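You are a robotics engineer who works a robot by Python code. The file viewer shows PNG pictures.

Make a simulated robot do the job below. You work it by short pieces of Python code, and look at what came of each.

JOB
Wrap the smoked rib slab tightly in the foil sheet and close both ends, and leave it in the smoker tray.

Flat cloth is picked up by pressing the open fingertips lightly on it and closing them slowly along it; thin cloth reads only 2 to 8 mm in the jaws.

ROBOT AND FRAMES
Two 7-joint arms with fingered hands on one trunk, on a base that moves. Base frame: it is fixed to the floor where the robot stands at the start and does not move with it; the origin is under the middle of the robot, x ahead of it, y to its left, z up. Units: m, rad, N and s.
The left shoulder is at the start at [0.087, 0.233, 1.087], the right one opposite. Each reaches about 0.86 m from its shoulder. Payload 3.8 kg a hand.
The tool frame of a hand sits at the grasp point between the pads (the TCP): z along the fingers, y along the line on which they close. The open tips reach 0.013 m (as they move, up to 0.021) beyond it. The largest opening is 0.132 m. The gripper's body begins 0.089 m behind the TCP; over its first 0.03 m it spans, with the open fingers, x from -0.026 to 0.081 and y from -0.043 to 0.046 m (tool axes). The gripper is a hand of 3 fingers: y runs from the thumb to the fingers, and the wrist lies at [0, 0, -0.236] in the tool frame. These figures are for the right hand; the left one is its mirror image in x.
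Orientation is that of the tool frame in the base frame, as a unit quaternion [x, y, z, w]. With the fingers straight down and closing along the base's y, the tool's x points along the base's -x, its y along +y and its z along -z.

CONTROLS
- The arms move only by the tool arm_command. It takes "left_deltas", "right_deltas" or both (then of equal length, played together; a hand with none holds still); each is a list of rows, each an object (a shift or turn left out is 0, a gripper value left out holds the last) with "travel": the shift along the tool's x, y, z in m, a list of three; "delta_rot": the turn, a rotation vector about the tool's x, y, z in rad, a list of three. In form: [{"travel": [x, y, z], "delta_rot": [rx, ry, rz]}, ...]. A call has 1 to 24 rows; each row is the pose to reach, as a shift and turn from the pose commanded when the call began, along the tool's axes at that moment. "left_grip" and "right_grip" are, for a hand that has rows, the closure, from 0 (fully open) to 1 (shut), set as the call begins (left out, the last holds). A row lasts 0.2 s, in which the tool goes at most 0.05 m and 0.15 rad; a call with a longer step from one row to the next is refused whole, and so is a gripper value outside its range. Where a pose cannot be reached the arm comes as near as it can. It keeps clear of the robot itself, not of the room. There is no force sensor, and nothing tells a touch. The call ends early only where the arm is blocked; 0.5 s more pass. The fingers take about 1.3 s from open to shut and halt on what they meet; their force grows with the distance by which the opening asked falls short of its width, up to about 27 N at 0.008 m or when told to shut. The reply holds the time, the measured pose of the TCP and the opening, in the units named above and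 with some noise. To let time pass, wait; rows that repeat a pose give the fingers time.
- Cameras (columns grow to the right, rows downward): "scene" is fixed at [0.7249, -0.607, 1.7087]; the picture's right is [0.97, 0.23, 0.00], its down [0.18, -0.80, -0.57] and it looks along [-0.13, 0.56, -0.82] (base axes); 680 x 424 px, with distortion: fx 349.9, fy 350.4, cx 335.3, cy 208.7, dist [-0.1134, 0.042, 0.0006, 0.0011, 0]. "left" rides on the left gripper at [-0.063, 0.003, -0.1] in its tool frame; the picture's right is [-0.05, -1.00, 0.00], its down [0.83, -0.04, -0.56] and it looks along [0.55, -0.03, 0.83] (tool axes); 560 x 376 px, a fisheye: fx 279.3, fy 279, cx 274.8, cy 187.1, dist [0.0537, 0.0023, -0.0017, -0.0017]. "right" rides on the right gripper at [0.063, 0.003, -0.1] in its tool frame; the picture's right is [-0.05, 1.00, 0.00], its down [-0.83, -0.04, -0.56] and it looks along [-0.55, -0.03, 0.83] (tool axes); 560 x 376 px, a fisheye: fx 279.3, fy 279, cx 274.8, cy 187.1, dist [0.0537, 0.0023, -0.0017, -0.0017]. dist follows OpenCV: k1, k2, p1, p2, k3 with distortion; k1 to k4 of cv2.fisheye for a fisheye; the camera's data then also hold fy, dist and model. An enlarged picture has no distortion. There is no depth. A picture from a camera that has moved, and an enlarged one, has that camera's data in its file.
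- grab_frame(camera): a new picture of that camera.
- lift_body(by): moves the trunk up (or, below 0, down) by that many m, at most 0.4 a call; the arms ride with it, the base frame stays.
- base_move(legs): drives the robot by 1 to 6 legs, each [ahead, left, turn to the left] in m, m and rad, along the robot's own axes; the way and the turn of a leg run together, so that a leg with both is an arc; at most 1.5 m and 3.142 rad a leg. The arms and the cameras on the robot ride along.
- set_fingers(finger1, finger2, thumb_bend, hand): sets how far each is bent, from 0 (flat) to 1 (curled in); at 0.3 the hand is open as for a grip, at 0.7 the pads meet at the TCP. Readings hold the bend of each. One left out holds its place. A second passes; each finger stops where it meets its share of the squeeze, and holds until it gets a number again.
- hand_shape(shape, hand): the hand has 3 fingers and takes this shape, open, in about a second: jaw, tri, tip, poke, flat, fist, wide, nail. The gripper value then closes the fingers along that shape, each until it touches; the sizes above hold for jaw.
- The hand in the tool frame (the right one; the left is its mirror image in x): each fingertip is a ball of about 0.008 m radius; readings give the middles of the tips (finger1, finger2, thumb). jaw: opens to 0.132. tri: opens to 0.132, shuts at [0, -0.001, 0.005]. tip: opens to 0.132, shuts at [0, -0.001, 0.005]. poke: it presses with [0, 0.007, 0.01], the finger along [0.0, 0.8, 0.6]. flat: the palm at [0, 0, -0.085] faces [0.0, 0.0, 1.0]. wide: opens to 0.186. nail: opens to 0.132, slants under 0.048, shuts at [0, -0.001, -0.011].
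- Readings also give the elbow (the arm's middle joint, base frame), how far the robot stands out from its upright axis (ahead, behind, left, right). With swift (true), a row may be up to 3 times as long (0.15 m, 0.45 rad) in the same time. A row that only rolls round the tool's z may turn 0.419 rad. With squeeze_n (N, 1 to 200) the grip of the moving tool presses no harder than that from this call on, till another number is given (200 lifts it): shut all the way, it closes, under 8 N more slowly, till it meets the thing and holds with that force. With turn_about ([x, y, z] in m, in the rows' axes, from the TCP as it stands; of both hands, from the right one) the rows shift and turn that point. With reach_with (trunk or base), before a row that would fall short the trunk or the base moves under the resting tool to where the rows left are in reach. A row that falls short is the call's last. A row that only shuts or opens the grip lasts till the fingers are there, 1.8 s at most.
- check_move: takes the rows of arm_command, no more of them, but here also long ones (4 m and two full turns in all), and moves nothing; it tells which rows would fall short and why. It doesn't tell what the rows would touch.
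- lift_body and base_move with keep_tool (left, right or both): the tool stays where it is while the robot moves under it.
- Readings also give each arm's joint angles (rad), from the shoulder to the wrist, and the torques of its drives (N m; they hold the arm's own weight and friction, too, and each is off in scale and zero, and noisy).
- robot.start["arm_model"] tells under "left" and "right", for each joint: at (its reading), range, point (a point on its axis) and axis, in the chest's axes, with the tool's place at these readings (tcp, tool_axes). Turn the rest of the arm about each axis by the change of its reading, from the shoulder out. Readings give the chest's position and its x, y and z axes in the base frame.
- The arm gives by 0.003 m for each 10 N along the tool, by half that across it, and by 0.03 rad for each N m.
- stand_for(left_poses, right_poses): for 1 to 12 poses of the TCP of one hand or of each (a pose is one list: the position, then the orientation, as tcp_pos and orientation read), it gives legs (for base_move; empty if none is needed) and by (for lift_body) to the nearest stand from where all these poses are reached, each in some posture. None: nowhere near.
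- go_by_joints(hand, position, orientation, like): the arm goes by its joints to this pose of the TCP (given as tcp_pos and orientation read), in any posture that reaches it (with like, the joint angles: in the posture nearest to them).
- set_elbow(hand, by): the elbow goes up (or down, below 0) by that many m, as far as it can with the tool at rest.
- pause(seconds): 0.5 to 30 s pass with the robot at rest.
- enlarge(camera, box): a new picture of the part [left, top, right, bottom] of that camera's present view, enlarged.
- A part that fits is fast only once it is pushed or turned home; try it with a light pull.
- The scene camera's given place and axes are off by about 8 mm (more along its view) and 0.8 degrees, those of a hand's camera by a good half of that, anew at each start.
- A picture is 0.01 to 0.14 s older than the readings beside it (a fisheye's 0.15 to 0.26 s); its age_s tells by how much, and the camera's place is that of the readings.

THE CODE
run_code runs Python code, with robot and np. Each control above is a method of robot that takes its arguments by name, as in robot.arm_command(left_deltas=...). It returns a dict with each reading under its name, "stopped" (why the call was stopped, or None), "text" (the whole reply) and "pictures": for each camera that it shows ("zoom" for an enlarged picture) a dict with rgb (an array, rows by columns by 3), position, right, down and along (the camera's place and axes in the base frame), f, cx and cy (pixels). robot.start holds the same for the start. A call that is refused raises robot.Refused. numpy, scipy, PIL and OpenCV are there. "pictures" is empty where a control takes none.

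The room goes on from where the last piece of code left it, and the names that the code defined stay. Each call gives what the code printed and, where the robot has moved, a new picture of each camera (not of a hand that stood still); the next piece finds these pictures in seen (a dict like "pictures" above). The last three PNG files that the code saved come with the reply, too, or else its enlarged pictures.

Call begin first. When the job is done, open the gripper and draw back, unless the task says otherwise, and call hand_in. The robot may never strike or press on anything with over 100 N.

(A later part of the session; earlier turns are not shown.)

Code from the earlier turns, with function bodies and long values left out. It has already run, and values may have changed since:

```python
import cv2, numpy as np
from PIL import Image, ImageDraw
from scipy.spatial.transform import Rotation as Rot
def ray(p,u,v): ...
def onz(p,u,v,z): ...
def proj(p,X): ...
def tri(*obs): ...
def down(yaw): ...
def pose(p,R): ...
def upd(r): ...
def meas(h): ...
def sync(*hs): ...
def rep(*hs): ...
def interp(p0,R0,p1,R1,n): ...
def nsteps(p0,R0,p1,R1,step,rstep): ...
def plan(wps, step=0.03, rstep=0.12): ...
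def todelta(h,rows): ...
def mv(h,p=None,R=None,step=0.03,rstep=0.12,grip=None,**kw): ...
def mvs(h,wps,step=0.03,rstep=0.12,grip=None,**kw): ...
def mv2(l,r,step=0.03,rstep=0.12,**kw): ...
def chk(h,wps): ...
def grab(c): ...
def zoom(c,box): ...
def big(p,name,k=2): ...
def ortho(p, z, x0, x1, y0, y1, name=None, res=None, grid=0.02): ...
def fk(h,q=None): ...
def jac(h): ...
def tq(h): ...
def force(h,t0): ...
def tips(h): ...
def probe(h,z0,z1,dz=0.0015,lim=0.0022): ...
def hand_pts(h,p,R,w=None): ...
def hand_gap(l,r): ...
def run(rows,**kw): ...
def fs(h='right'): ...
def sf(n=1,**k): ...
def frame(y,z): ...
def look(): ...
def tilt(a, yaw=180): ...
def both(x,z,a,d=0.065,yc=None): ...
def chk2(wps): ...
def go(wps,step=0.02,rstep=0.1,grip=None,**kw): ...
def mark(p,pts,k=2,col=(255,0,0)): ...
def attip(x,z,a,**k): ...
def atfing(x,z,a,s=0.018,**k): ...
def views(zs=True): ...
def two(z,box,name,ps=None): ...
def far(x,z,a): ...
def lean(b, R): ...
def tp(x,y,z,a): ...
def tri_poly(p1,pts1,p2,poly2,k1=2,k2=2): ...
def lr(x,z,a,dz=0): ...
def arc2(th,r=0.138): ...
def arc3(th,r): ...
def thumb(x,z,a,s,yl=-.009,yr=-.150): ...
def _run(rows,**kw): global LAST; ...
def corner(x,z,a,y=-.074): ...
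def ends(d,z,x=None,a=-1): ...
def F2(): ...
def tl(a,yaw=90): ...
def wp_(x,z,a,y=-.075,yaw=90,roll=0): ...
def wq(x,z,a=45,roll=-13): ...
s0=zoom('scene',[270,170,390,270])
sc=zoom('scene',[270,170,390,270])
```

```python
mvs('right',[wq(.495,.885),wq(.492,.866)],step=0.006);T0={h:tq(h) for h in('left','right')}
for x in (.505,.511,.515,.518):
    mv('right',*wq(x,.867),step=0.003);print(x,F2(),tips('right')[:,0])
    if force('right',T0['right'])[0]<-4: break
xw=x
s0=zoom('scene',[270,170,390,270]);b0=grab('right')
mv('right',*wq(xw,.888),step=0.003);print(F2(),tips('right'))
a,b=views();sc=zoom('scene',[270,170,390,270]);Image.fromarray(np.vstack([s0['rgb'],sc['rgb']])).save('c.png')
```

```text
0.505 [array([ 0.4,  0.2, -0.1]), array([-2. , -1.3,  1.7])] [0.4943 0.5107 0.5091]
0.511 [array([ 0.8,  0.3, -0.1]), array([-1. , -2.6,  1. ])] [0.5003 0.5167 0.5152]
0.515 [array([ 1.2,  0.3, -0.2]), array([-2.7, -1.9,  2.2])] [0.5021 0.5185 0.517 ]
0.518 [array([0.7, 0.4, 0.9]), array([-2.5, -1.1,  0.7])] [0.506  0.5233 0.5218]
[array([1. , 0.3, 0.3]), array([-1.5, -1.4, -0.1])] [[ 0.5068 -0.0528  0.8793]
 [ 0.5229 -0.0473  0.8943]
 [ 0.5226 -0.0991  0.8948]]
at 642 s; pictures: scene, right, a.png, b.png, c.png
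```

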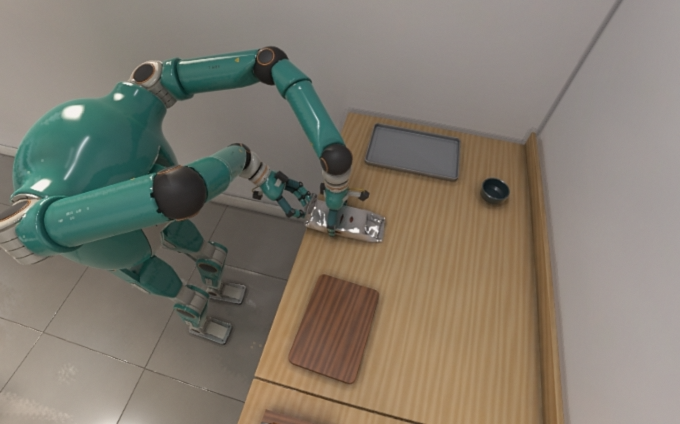

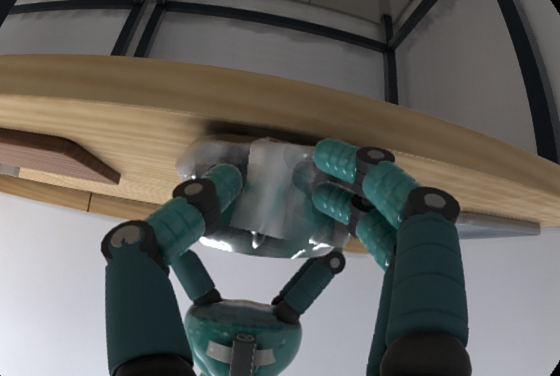

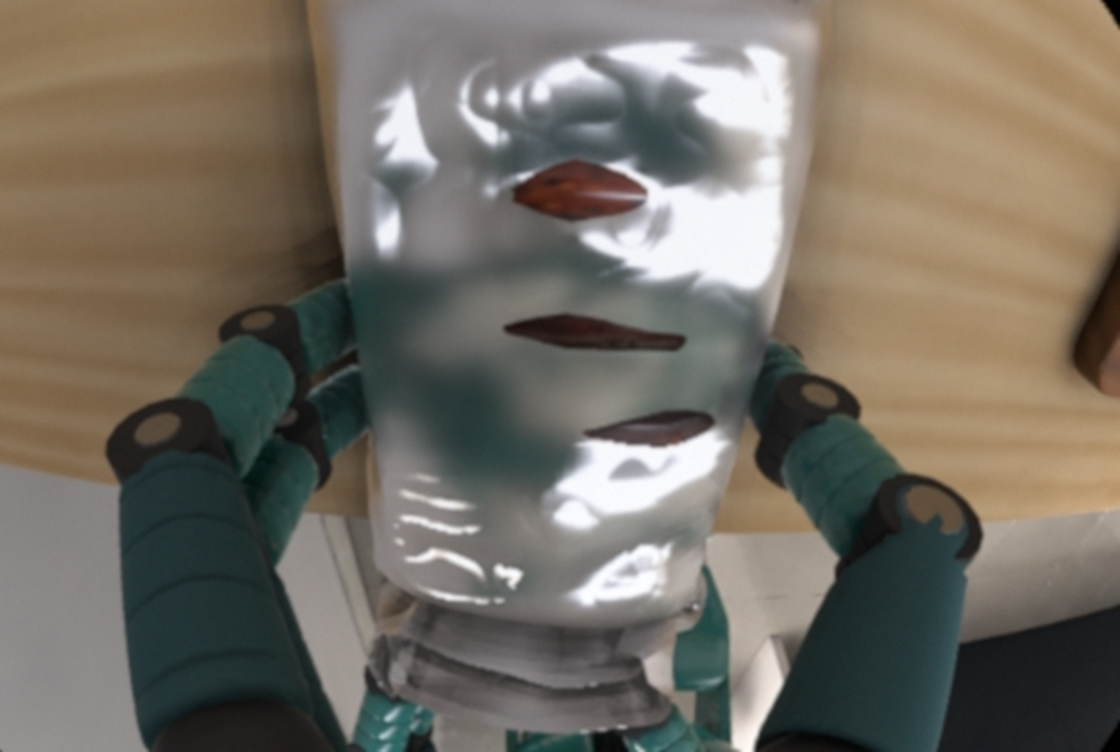

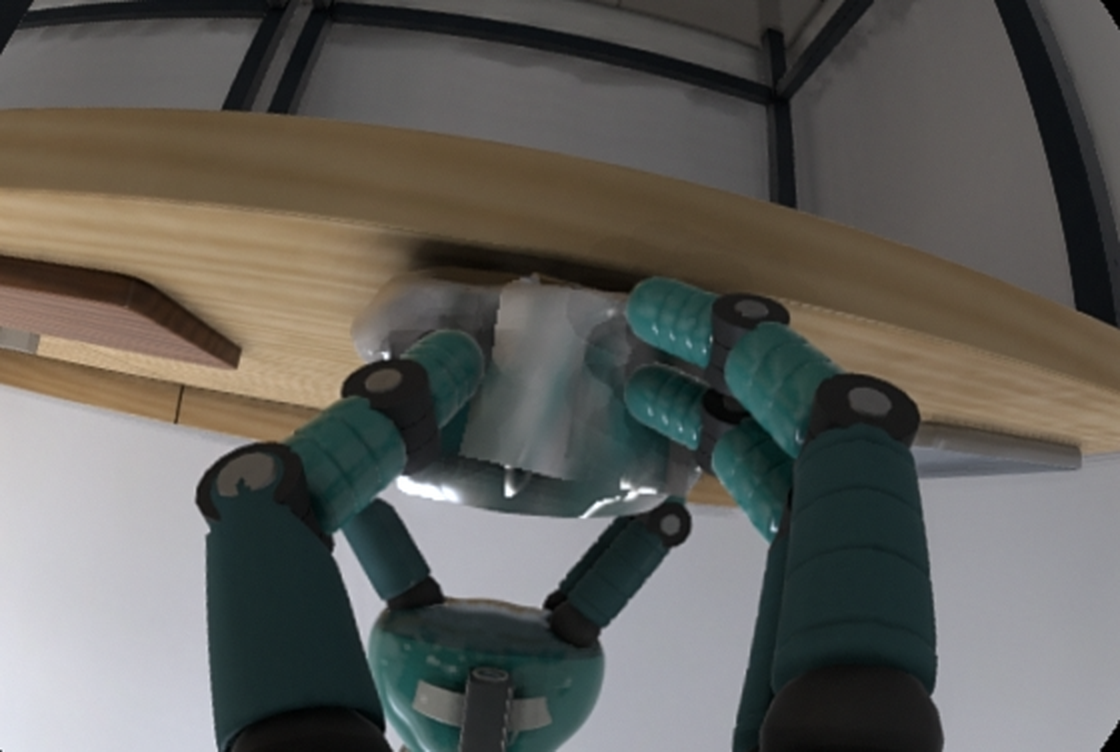

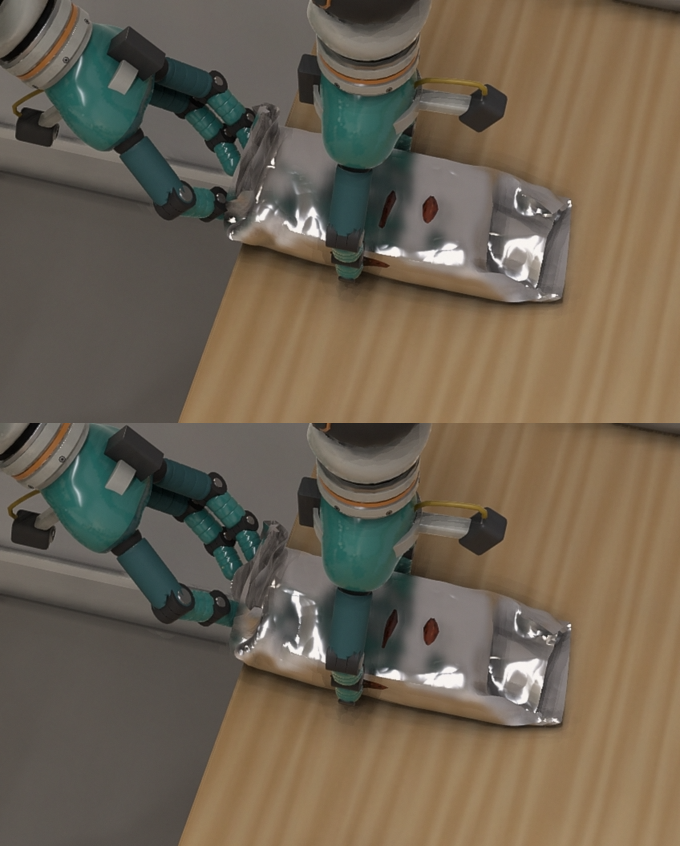

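```python
mvs('right',[wq(.520,.898),wq(.530,.906,roll=-5),wq(.542,.909,roll=6),wq(.552,.908,roll=13)],step=0.003,rstep=0.06);print(F2(),tips('right'))
for z in (.905,.903):
    mv('right',*wq(.553,z,roll=13));print(z,F2(),tips('right')[:,2])
s0=zoom('scene',[270,170,390,270]);b0=grab('right')
mvs('right',[wq(.55,.935,roll=5),wq(.47,.93,roll=0)],step=0.012)
a,b=views();sc=zoom('scene',[270,170,390,270]);Image.fromarray(np.vstack([s0['rgb'],sc['rgb']])).save('c.png')
```

```text
[array([ 2.1, -0.4, -1.1]), array([-1. , -2.7, -1.2])] [[ 0.5471 -0.0491  0.9052]
 [ 0.5634 -0.0538  0.9203]
 [ 0.5466 -0.0994  0.9058]]
0.905 [array([1. , 0. , 0.6]), array([-1.1, -2.5,  0.6])] [0.9026 0.9178 0.9031]
0.903 [array([0.4, 0.5, 2.1]), array([-1.1, -2.8,  1.2])] [0.9011 0.9163 0.9016]
at 655 s; pictures: scene, right, a.png, b.png, c.png
```

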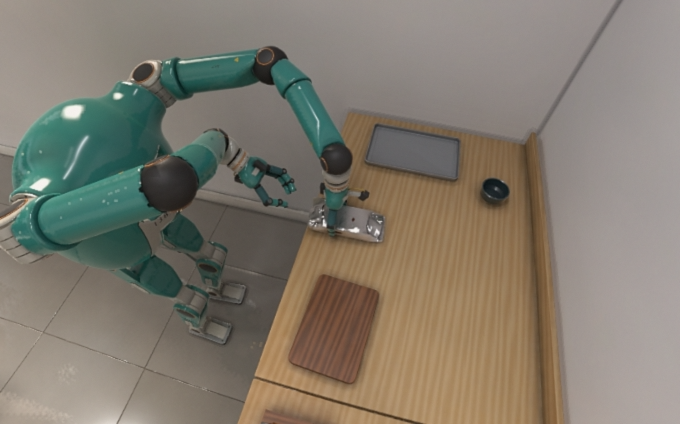

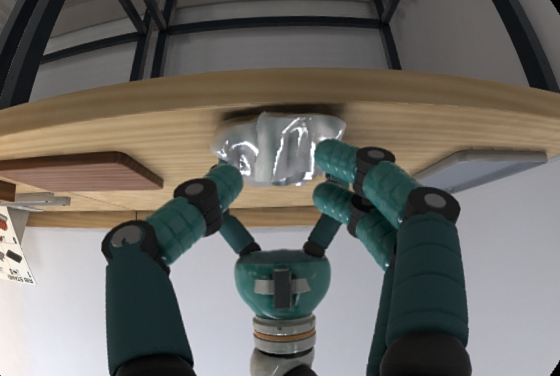

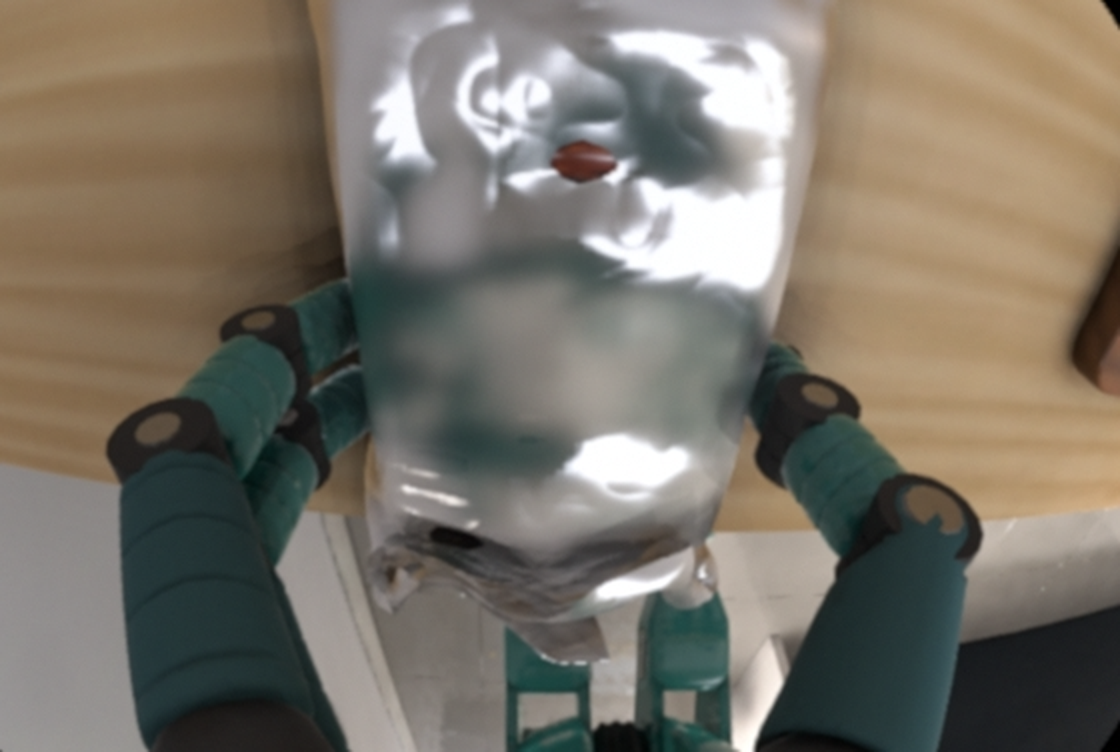

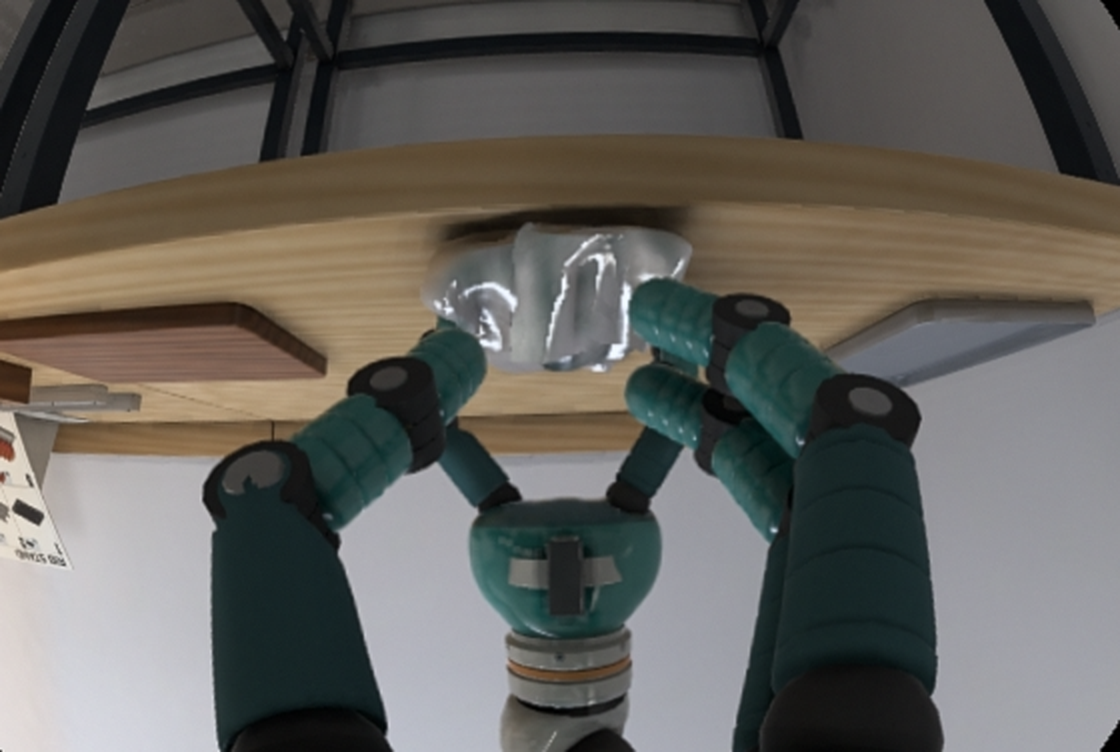

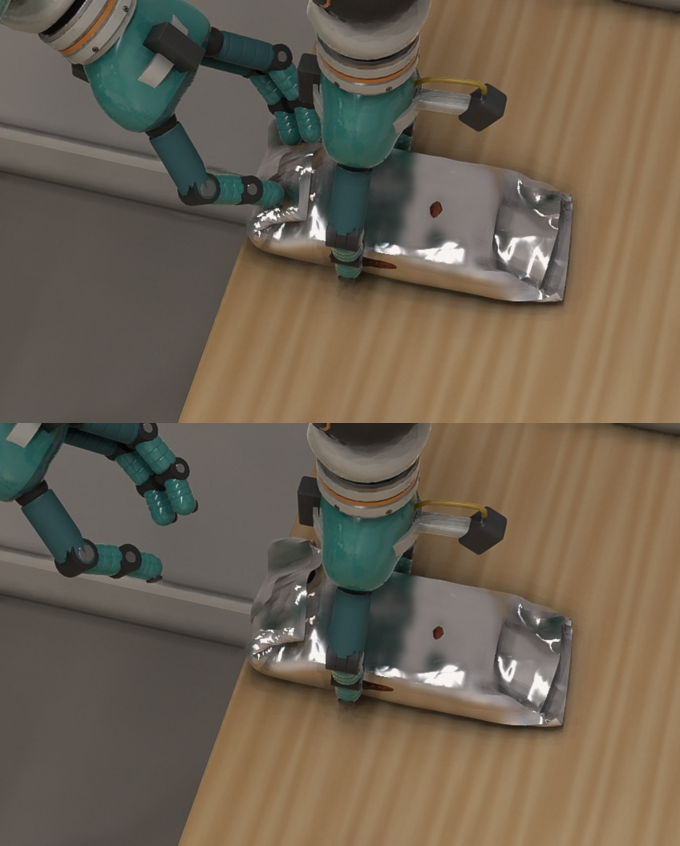

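```python
mv('right',*wq(.50,.915,roll=0),grip=0.92);mv('right');T0={h:tq(h) for h in('left','right')}
mvs('right',[wq(.52,.918,roll=10),wq(.54,.913,roll=20),wq(.556,.908,roll=25)],step=0.004,rstep=0.08);print(F2(),tips('right'))
for z in (.905,.903,.901):
    mv('right',*wq(.557,z,roll=25));print(z,F2(),tips('right')[:,2])
    if force('right',T0['right'])[2]>5: break
s0=zoom('scene',[270,170,390,270]);b0=grab('right')
mvs('right',[wq(.555,.935,roll=10),wq(.47,.94,roll=0)],step=0.012)
mv('right',grip=0.3);mv('right')
a,b=views();sc=zoom('scene',[270,170,390,270]);Image.fromarray(np.vstack([s0['rgb'],sc['rgb']])).save('c.png')
```

```text
[array([-0.9,  0.7,  0.9]), array([-0.3, -2.7,  0.8])] [[ 0.5514 -0.0579  0.9058]
 [ 0.5677 -0.0681  0.9203]
 [ 0.5508 -0.0864  0.9056]]
0.905 [array([0. , 0. , 0.6]), array([ 0. , -2.2,  0.4])] [0.9009 0.9154 0.9007]
0.903 [array([-0.7,  0.6,  0.8]), array([ 1.3, -1.8,  0.6])] [0.9017 0.9162 0.9015]
0.901 [array([-0.3,  0.3,  1.1]), array([ 0.3, -2.4,  2.8])] [0.8998 0.9143 0.8996]
at 676 s; pictures: scene, right, a.png, b.png, c.png
```

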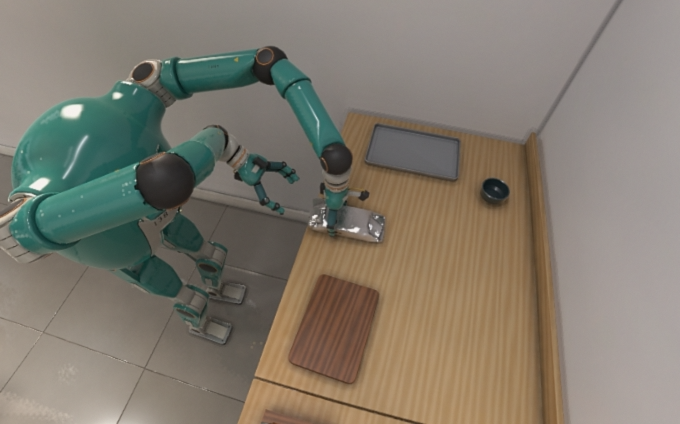

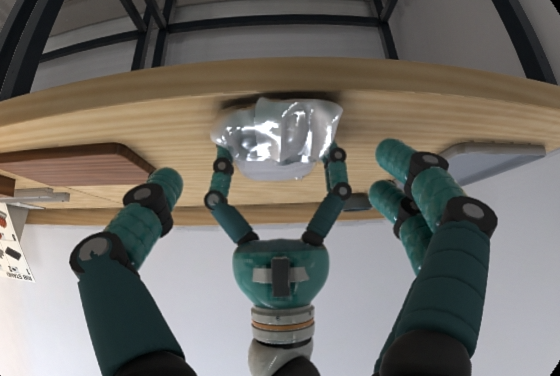

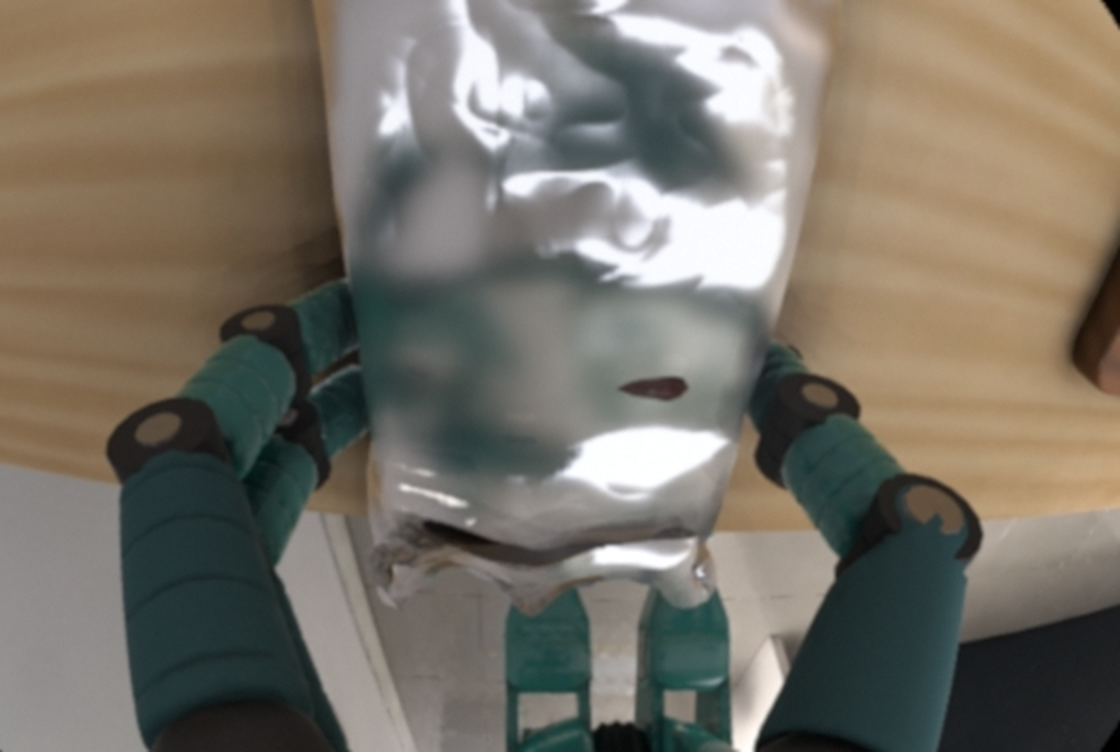

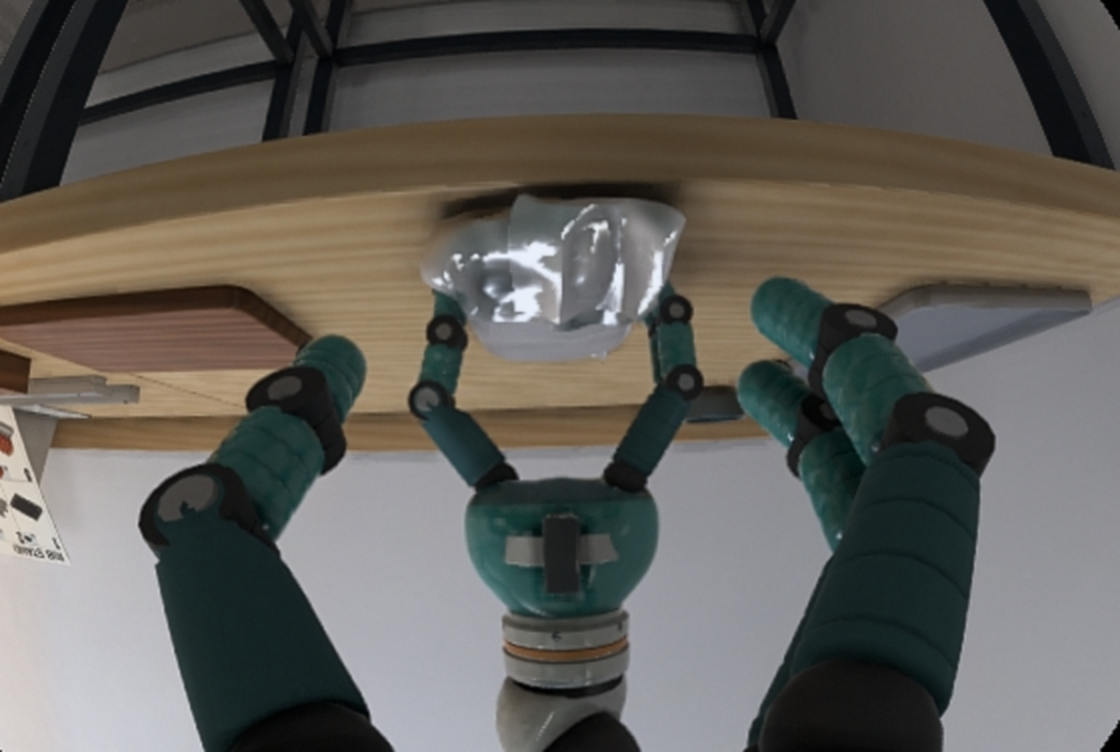

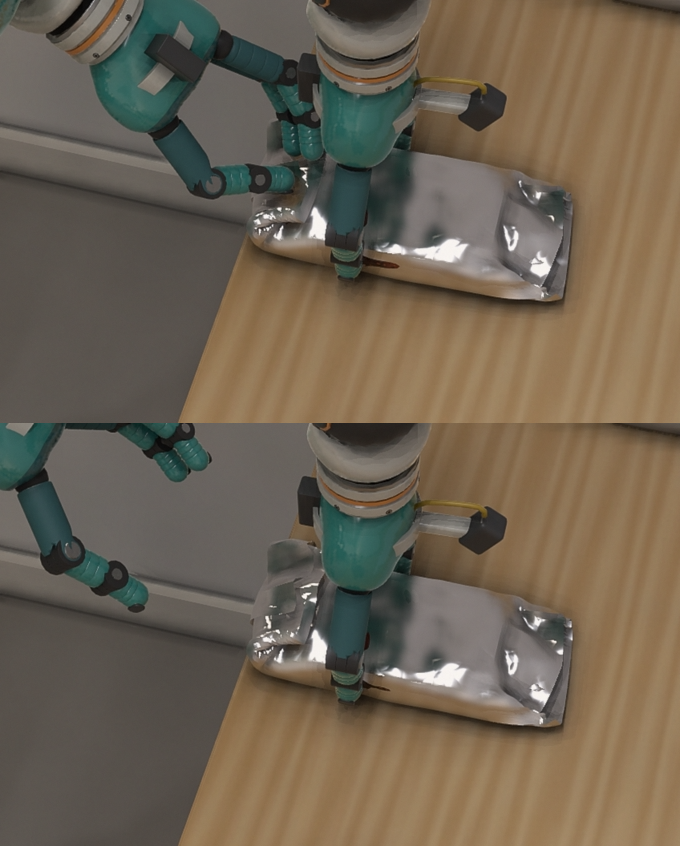

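```python
mv('right',[.42,-.27,.98],tilt(10,150))
mv('left',grip=1.0,squeeze_n=14)
chk('left',[([.635,-.07,.888],down(90)),([.635,-.07,.888],down(180)),([.635,-.07,.888],down(269)),([.68,-.075,.882],down(270))])
mv('left',[.607,-.075,.888],step=0.004)
mv('left',[.64,-.07,.888],step=0.008)
mvs('left',[(None,down(180)),(None,down(270))],rstep=0.08);fs('left')
mv('left',[.68,-.075,.887],step=0.008)
mv('left',[.68,-.075,.880],step=0.003);rep('left')
mv('left',grip=0.27);mv('left');mv('left')
mv('left',[.68,-.075,.95],step=0.012)
mvs('left',[([.65,-.06,.98],down(180)),([.64,-.075,.98],down(90))]);rep()
a,b=views();sc=zoom('scene',[290,170,420,280]);big(sc,'c.png',1)
```

```text
every row is in reach
left fingertips at the last pose, as now bent (base frame): [[0.668, -0.123, 0.877], [0.692, -0.123, 0.877], [0.68, -0.025, 0.878]]
[0.47, 0.47, 0.46] [[-0.0123, 0.0461, 0.0046], [0.0113, 0.0461, 0.0045], [-0.0007, -0.0514, 0.0039]] 0.0769 jaw None
 err left [ 0.0001 -0.0003  0.0052] 0.016
left p [ 0.6801 -0.0753  0.8852] y [-0.002 -1.     0.016] z [ 0.002 -0.016 -1.   ] w 0.0761 elb [0.4033 0.0218 1.1813] q [ 1.981  0.424 -2.07   0.567 -0.813  1.297  1.969]
t 696.8 stop None base [0.0229, -0.1921, 0.003] out [0.706, 0.28, 0.302, 0.427] trunk [-0.438, 0.043]
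left p [ 0.6401 -0.0741  0.9801] y [0.002 1.    0.002] z [ 0.     0.002 -1.   ] w 0.0978 elb [0.3899 0.0894 1.2473] q [ 2.089  0.689 -1.733  0.998 -1.131  1.438 -0.897]
right p [ 0.42   -0.269   0.9822] y [-0.852  0.501 -0.151] z [ 0.178  0.006 -0.984] w 0.0874 elb [ 0.3397 -0.5486  1.3212] q [ 2.327  0.998 -1.765  2.19   1.745 -1.169 -1.014]
t 706.5 stop None base [0.0229, -0.1921, 0.003] out [0.705, 0.28, 0.36, 0.427] trunk [-0.438, 0.043]
at 706 s; pictures: scene, right, left, a.png, b.png, c.png
```

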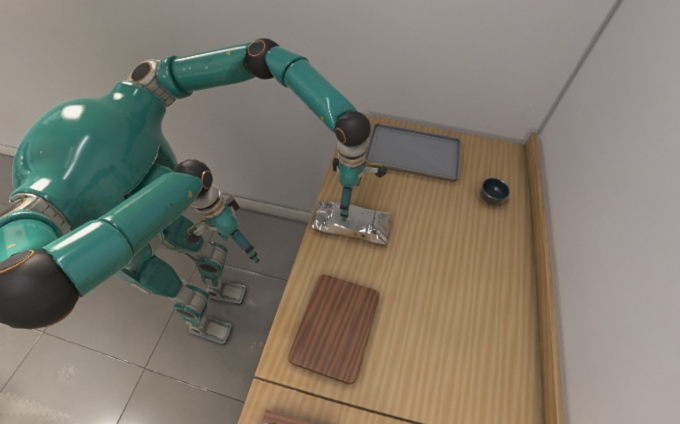

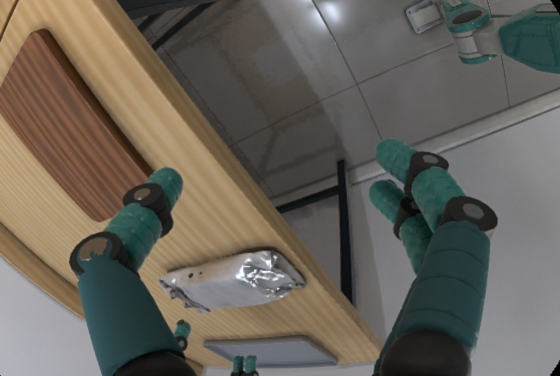

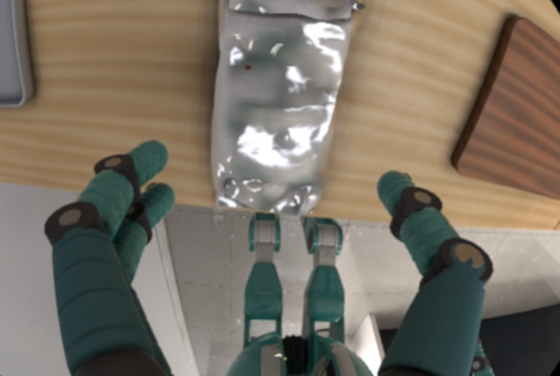

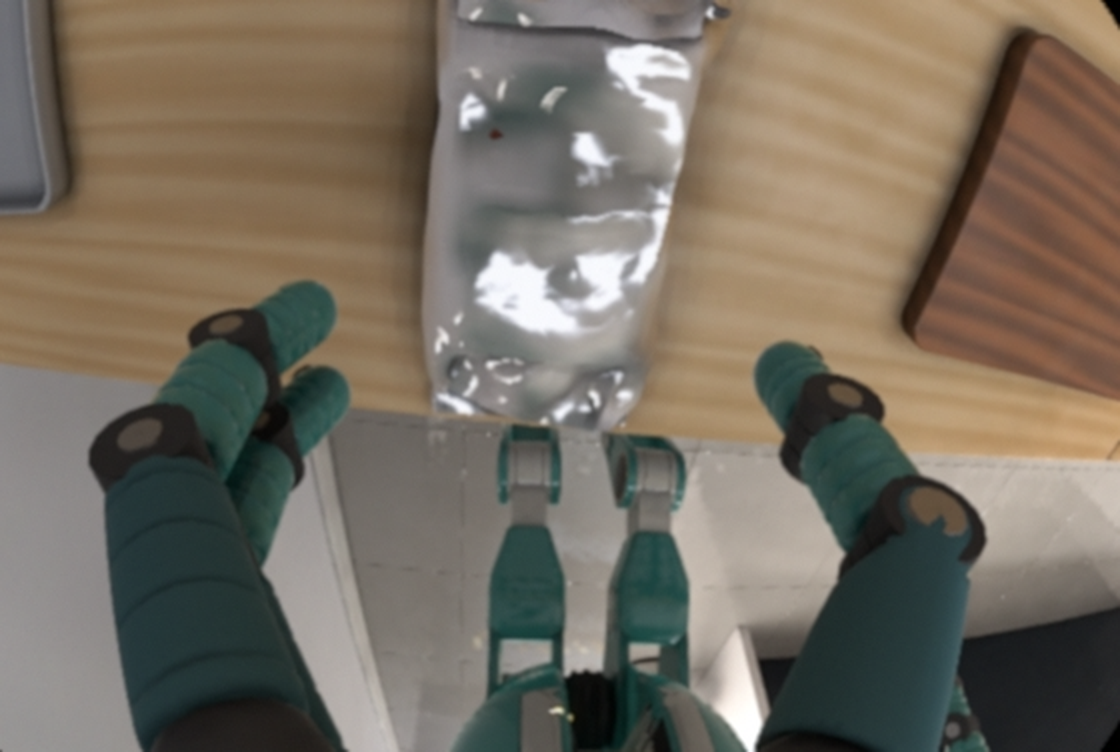

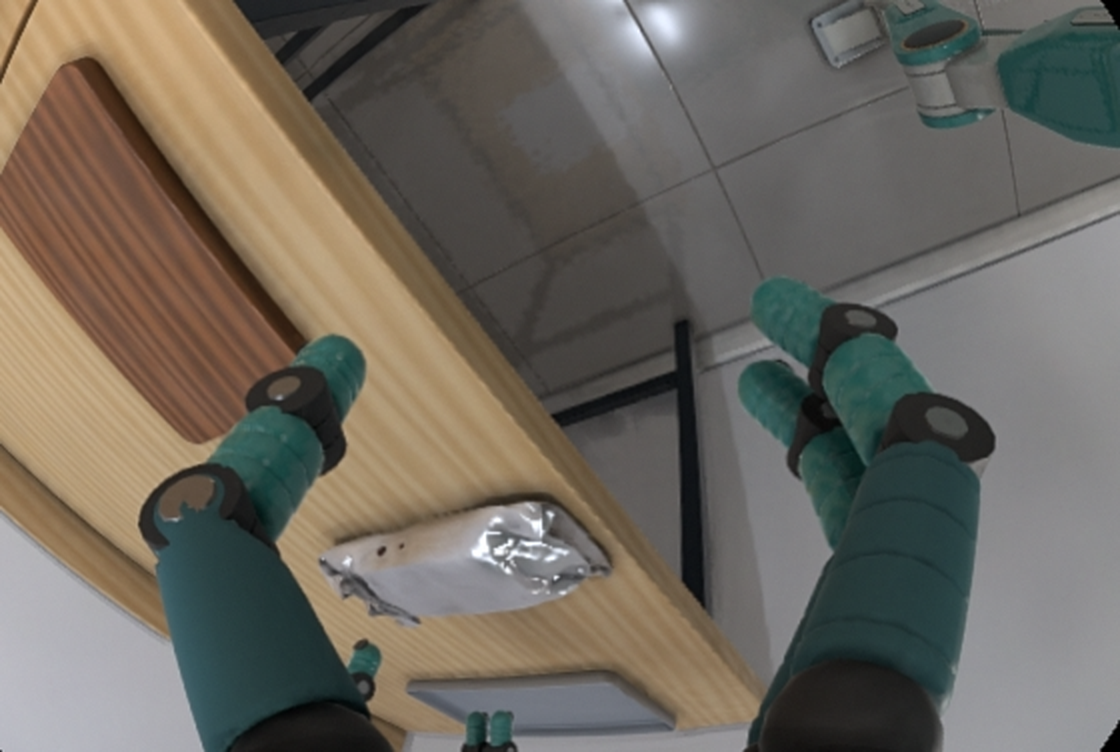

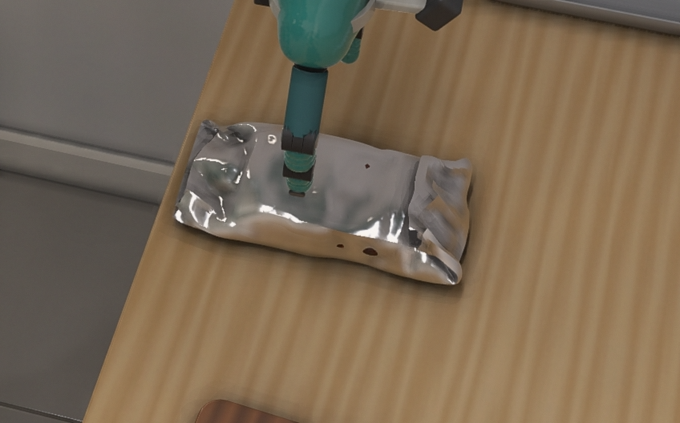

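```python
two(.885,(.50,.80,-.16,.02),'o2.png',ps=(a,sc))
big(zoom('right',[150,230,320,330]),'c.png',1)
```

```text
at 706 s; pictures: o2.png, c.png
```

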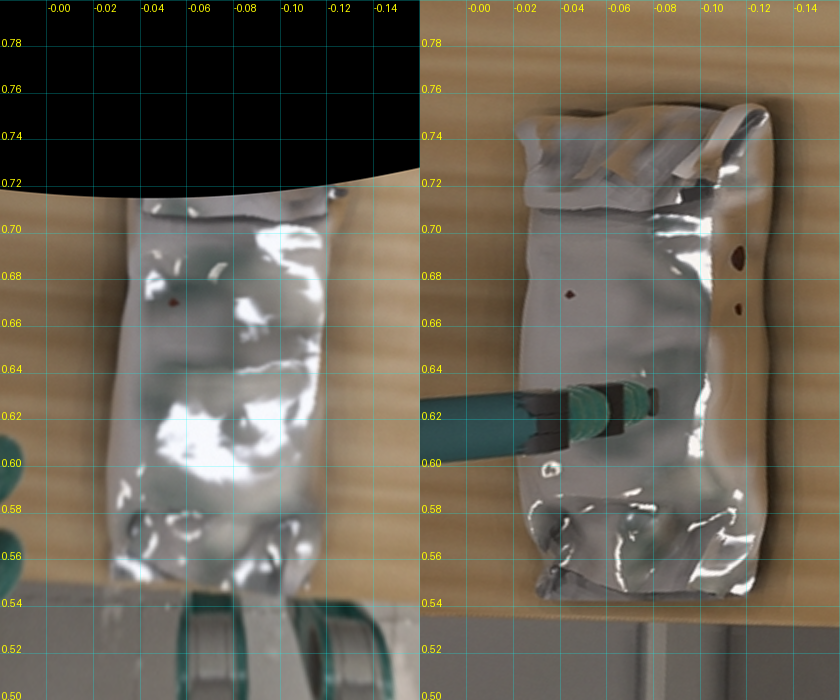

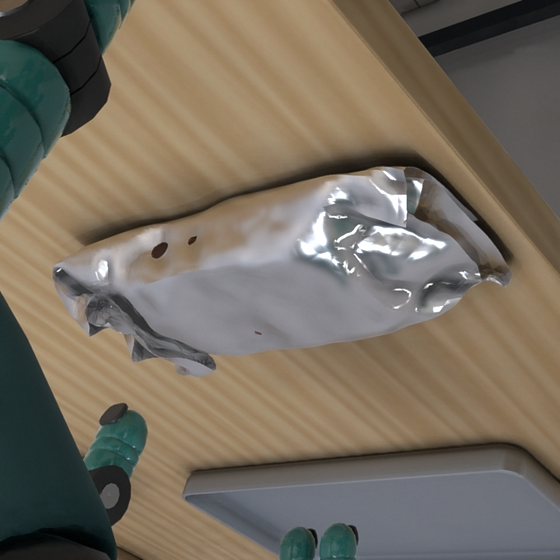

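```python
mv('left',[.556,-.072,.93],down(90),grip=0.74)
mv('left',[.556,-.072,.90],step=0.01);T0={h:tq(h) for h in('left','right')}
for x,z in ((.557,.888),(.560,.881),(.562,.878),(.563,.876)):
    mv('left',[x,-.072,z],step=0.003);Fz=force('left',T0['left']);print(x,z,Fz.round(1),tips('left')[:,2])
    if Fz[2]>5: break
s0=zoom('scene',[290,170,420,280])
mv('left',[.556,-.072,.93],step=0.01)
mv('left',[.64,-.075,.98],grip=0.25)
a,b=views();sc=zoom('scene',[290,170,420,280]);two(.885,(.50,.80,-.16,.02),'o2.png',ps=(a,sc))
big(zoom('right',[150,230,320,330]),'c.png',1)
```

```text
err left [0.003  0.0015 0.0022] 0.006
0.557 0.888 [-0.1 -0.3  0.2] [0.8843 0.8834 0.8849]
0.56 0.881 [ 0.9 -0.9 -1. ] [0.8765 0.8756 0.8772]
0.562 0.878 [ 1.4 -1.8 -1.4] [0.8734 0.8724 0.874 ]
0.563 0.876 [-0.4 -0.5  0.6] [0.8717 0.8707 0.8723]
at 716 s; pictures: scene, b.png, o2.png, c.png
```

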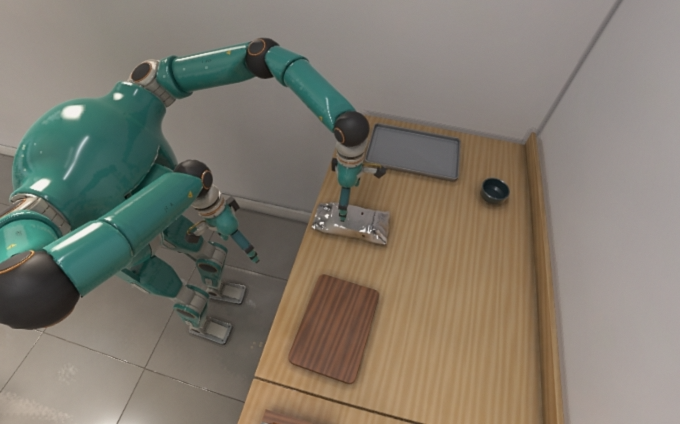

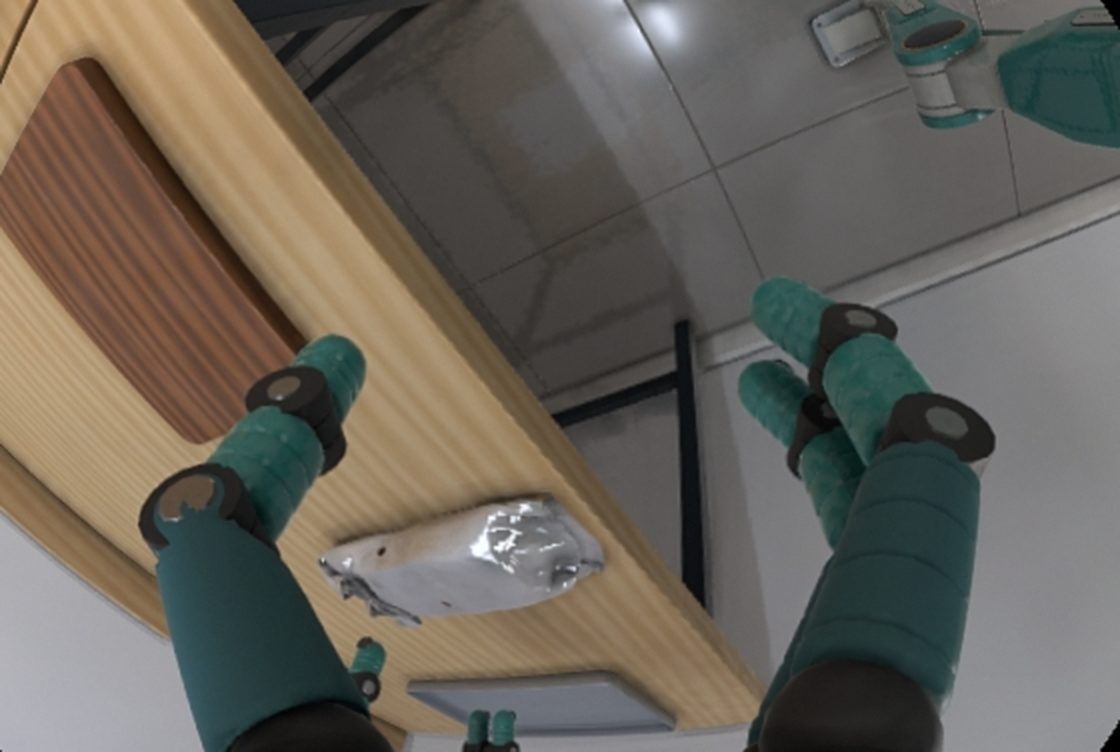

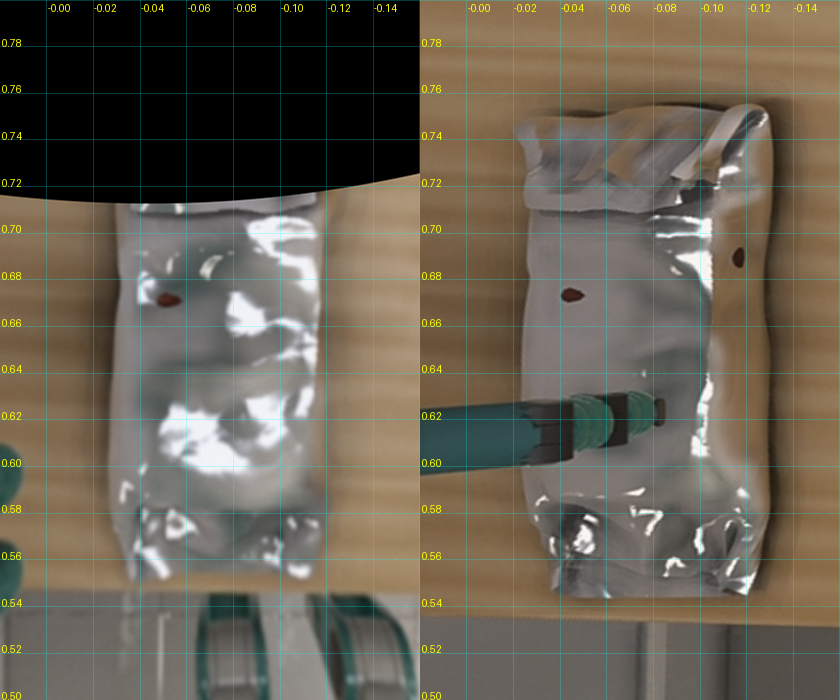

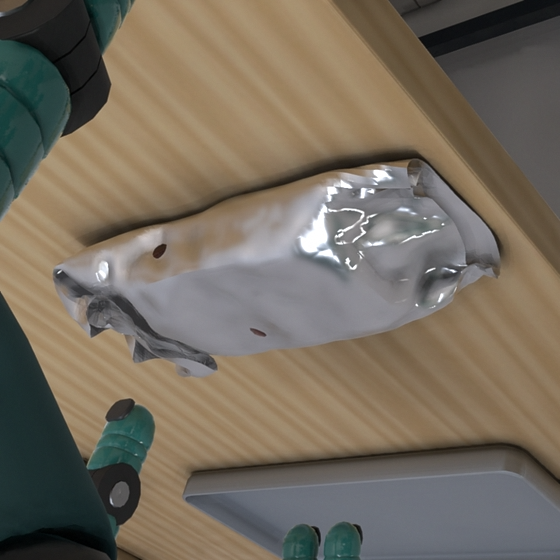

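```python
mv('left',[.672,-.076,.94],down(90),grip=0.22)
mv('left',[.672,-.076,.880],step=0.008)
mv('left',grip=1.0,squeeze_n=8);mv('left');mv('left');fs('left');print(tips('left'))
mv('left',[.608,-.076,.880],step=0.006);rep('left')
mvs('right',[wp_(.41,.93,25,-.20),wp_(.415,.86,45,-.10),wp_(.425,.825,45,-.078)],step=0.02,grip=0.75);rep('right')
a,b=views();sc=zoom('scene',[270,170,390,270]);big(sc,'c.png',1)
```

```text
[0.46, 0.46, 0.46] [[-0.0123, 0.0474, 0.0049], [0.0119, 0.0474, 0.0054], [0.0004, -0.0508, 0.0034]] 0.0799 jaw None
[[ 0.6841 -0.0311  0.8751]
 [ 0.6599 -0.0312  0.8746]
 [ 0.6718 -0.1293  0.877 ]]
left p [ 0.6084 -0.0773  0.8793] y [-0.004  1.    -0.002] z [ 0.004 -0.002 -1.   ] w 0.0804 elb [0.3941 0.1131 1.2086] q [ 1.979  0.724 -1.798  1.229 -1.215  1.22  -0.747]
t 723.7 stop None base [0.0229, -0.1921, 0.003] out [0.674, 0.28, 0.382, 0.428] trunk [-0.438, 0.043]
right p [ 0.4217 -0.0791  0.832 ] y [0. 1. 0.] z [ 0.709  0.    -0.705] w 0.0337 elb [ 0.3656 -0.269   1.2064] q [ 2.182  0.037 -1.941  1.866  0.958 -1.414  0.946]
t 728.1 stop None base [0.0229, -0.1921, 0.003] out [0.674, 0.28, 0.382, 0.316] trunk [-0.438, 0.043]
at 728 s; pictures: scene, right, left, a.png, b.png, c.png
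```

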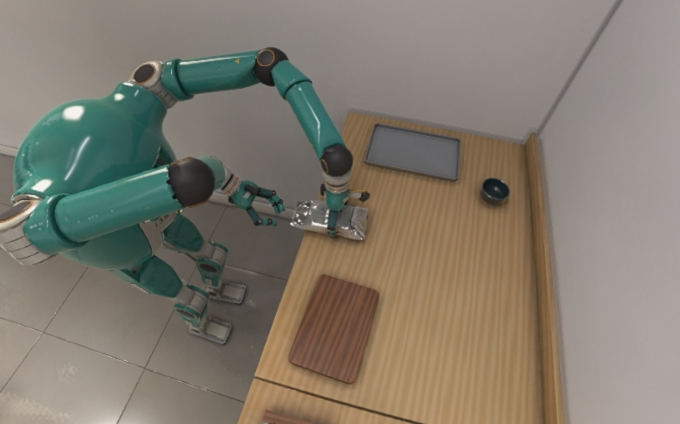

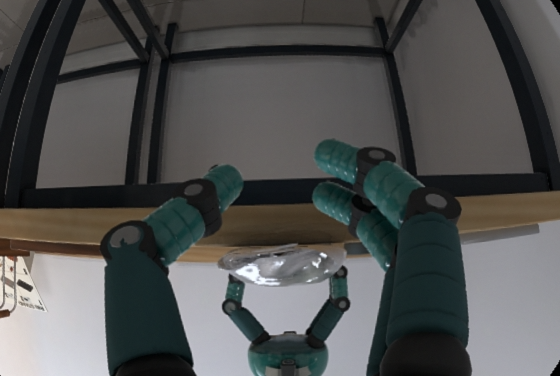

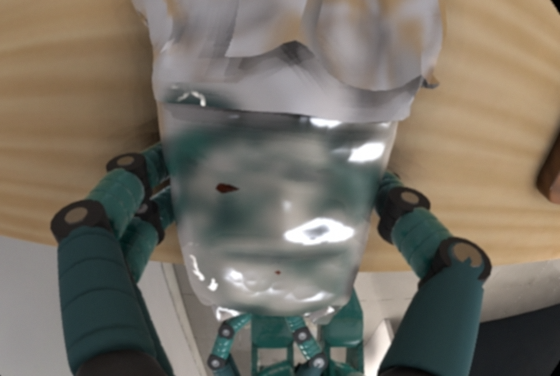

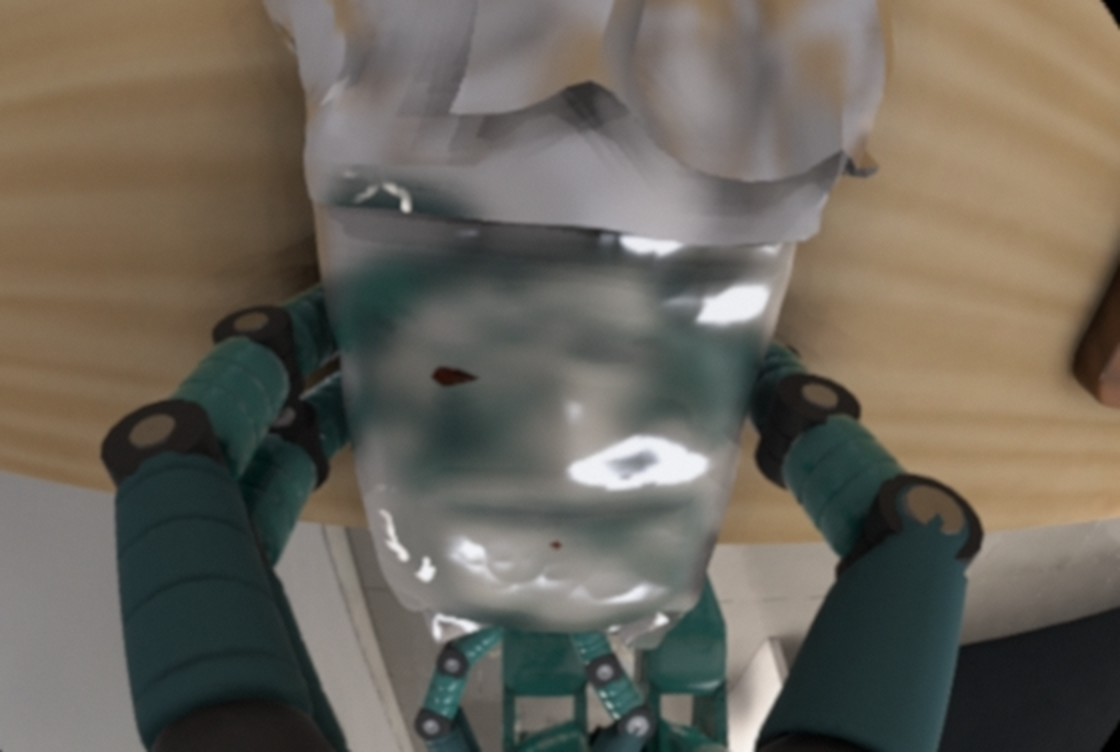

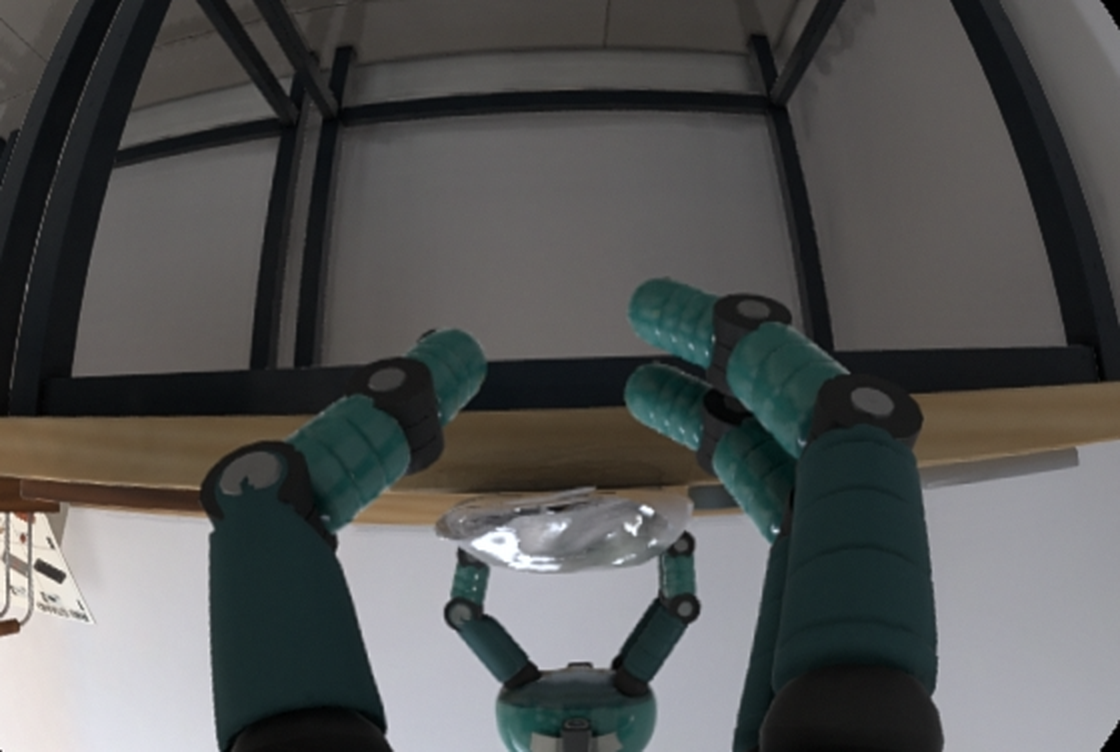

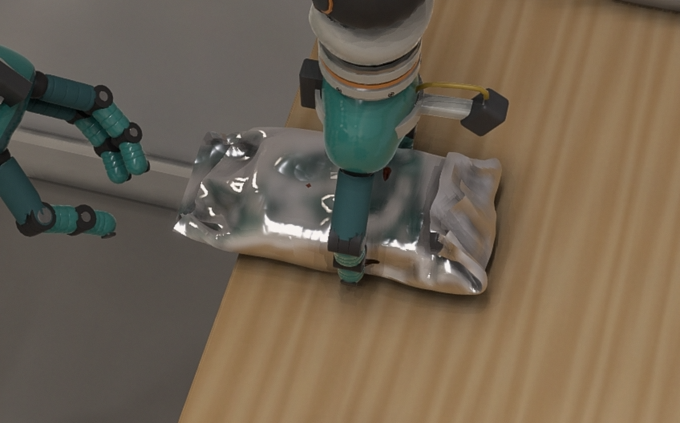

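```python
def wq(x,z,a=45,roll=-13,y=-.079): return wp_(x,z,a,y=y,roll=roll)
mvs('right',[wq(.45,.815),wq(.481,.818)],step=0.012);T0={h:tq(h) for h in('left','right')}
mvs('right',[wq(.481,.860),wq(.487,.877),wq(.497,.888),wq(.503,.890)],step=0.004);print(F2())
s0=zoom('scene',[270,170,390,270])
mvs('right',[wq(.49,.882),wq(.488,.866)],step=0.006);T0={h:tq(h) for h in('left','right')}
ims=[]
for x in (.502,.508,.513,.518):
    mv('right',*wq(x,.867),step=0.002);Fx=force('right',T0['right']);print(x,Fx.round(1),tips('right')[:,0]);ims.append(grab('left')['rgb'])
    if Fx[0]<-6: break
xw=x
while len(ims)<4: ims.append(ims[-1])
Image.fromarray(np.vstack([np.hstack(ims[:2]),np.hstack(ims[2:])])).save('a.png')
big(grab('right'),'b.png');sc=zoom('scene',[270,170,390,270]);Image.fromarray(np.vstack([s0['rgb'],sc['rgb']])).save('c.png')
```

```text
[array([ 1.6, -1.2, -1.5]), array([-1.2,  0.8, -1.1])]
0.502 [ 0.8  0.1 -2.3] [0.4894 0.5068 0.5057]
0.508 [ 1.1  0.4 -2.7] [0.4971 0.5141 0.5132]
0.513 [-0.7 -0.4 -1.5] [0.5005 0.517  0.5162]
0.518 [-1.5 -0.7 -1.6] [0.5053 0.5218 0.521 ]
at 742 s; pictures: scene, right, a.png, b.png, c.png
```

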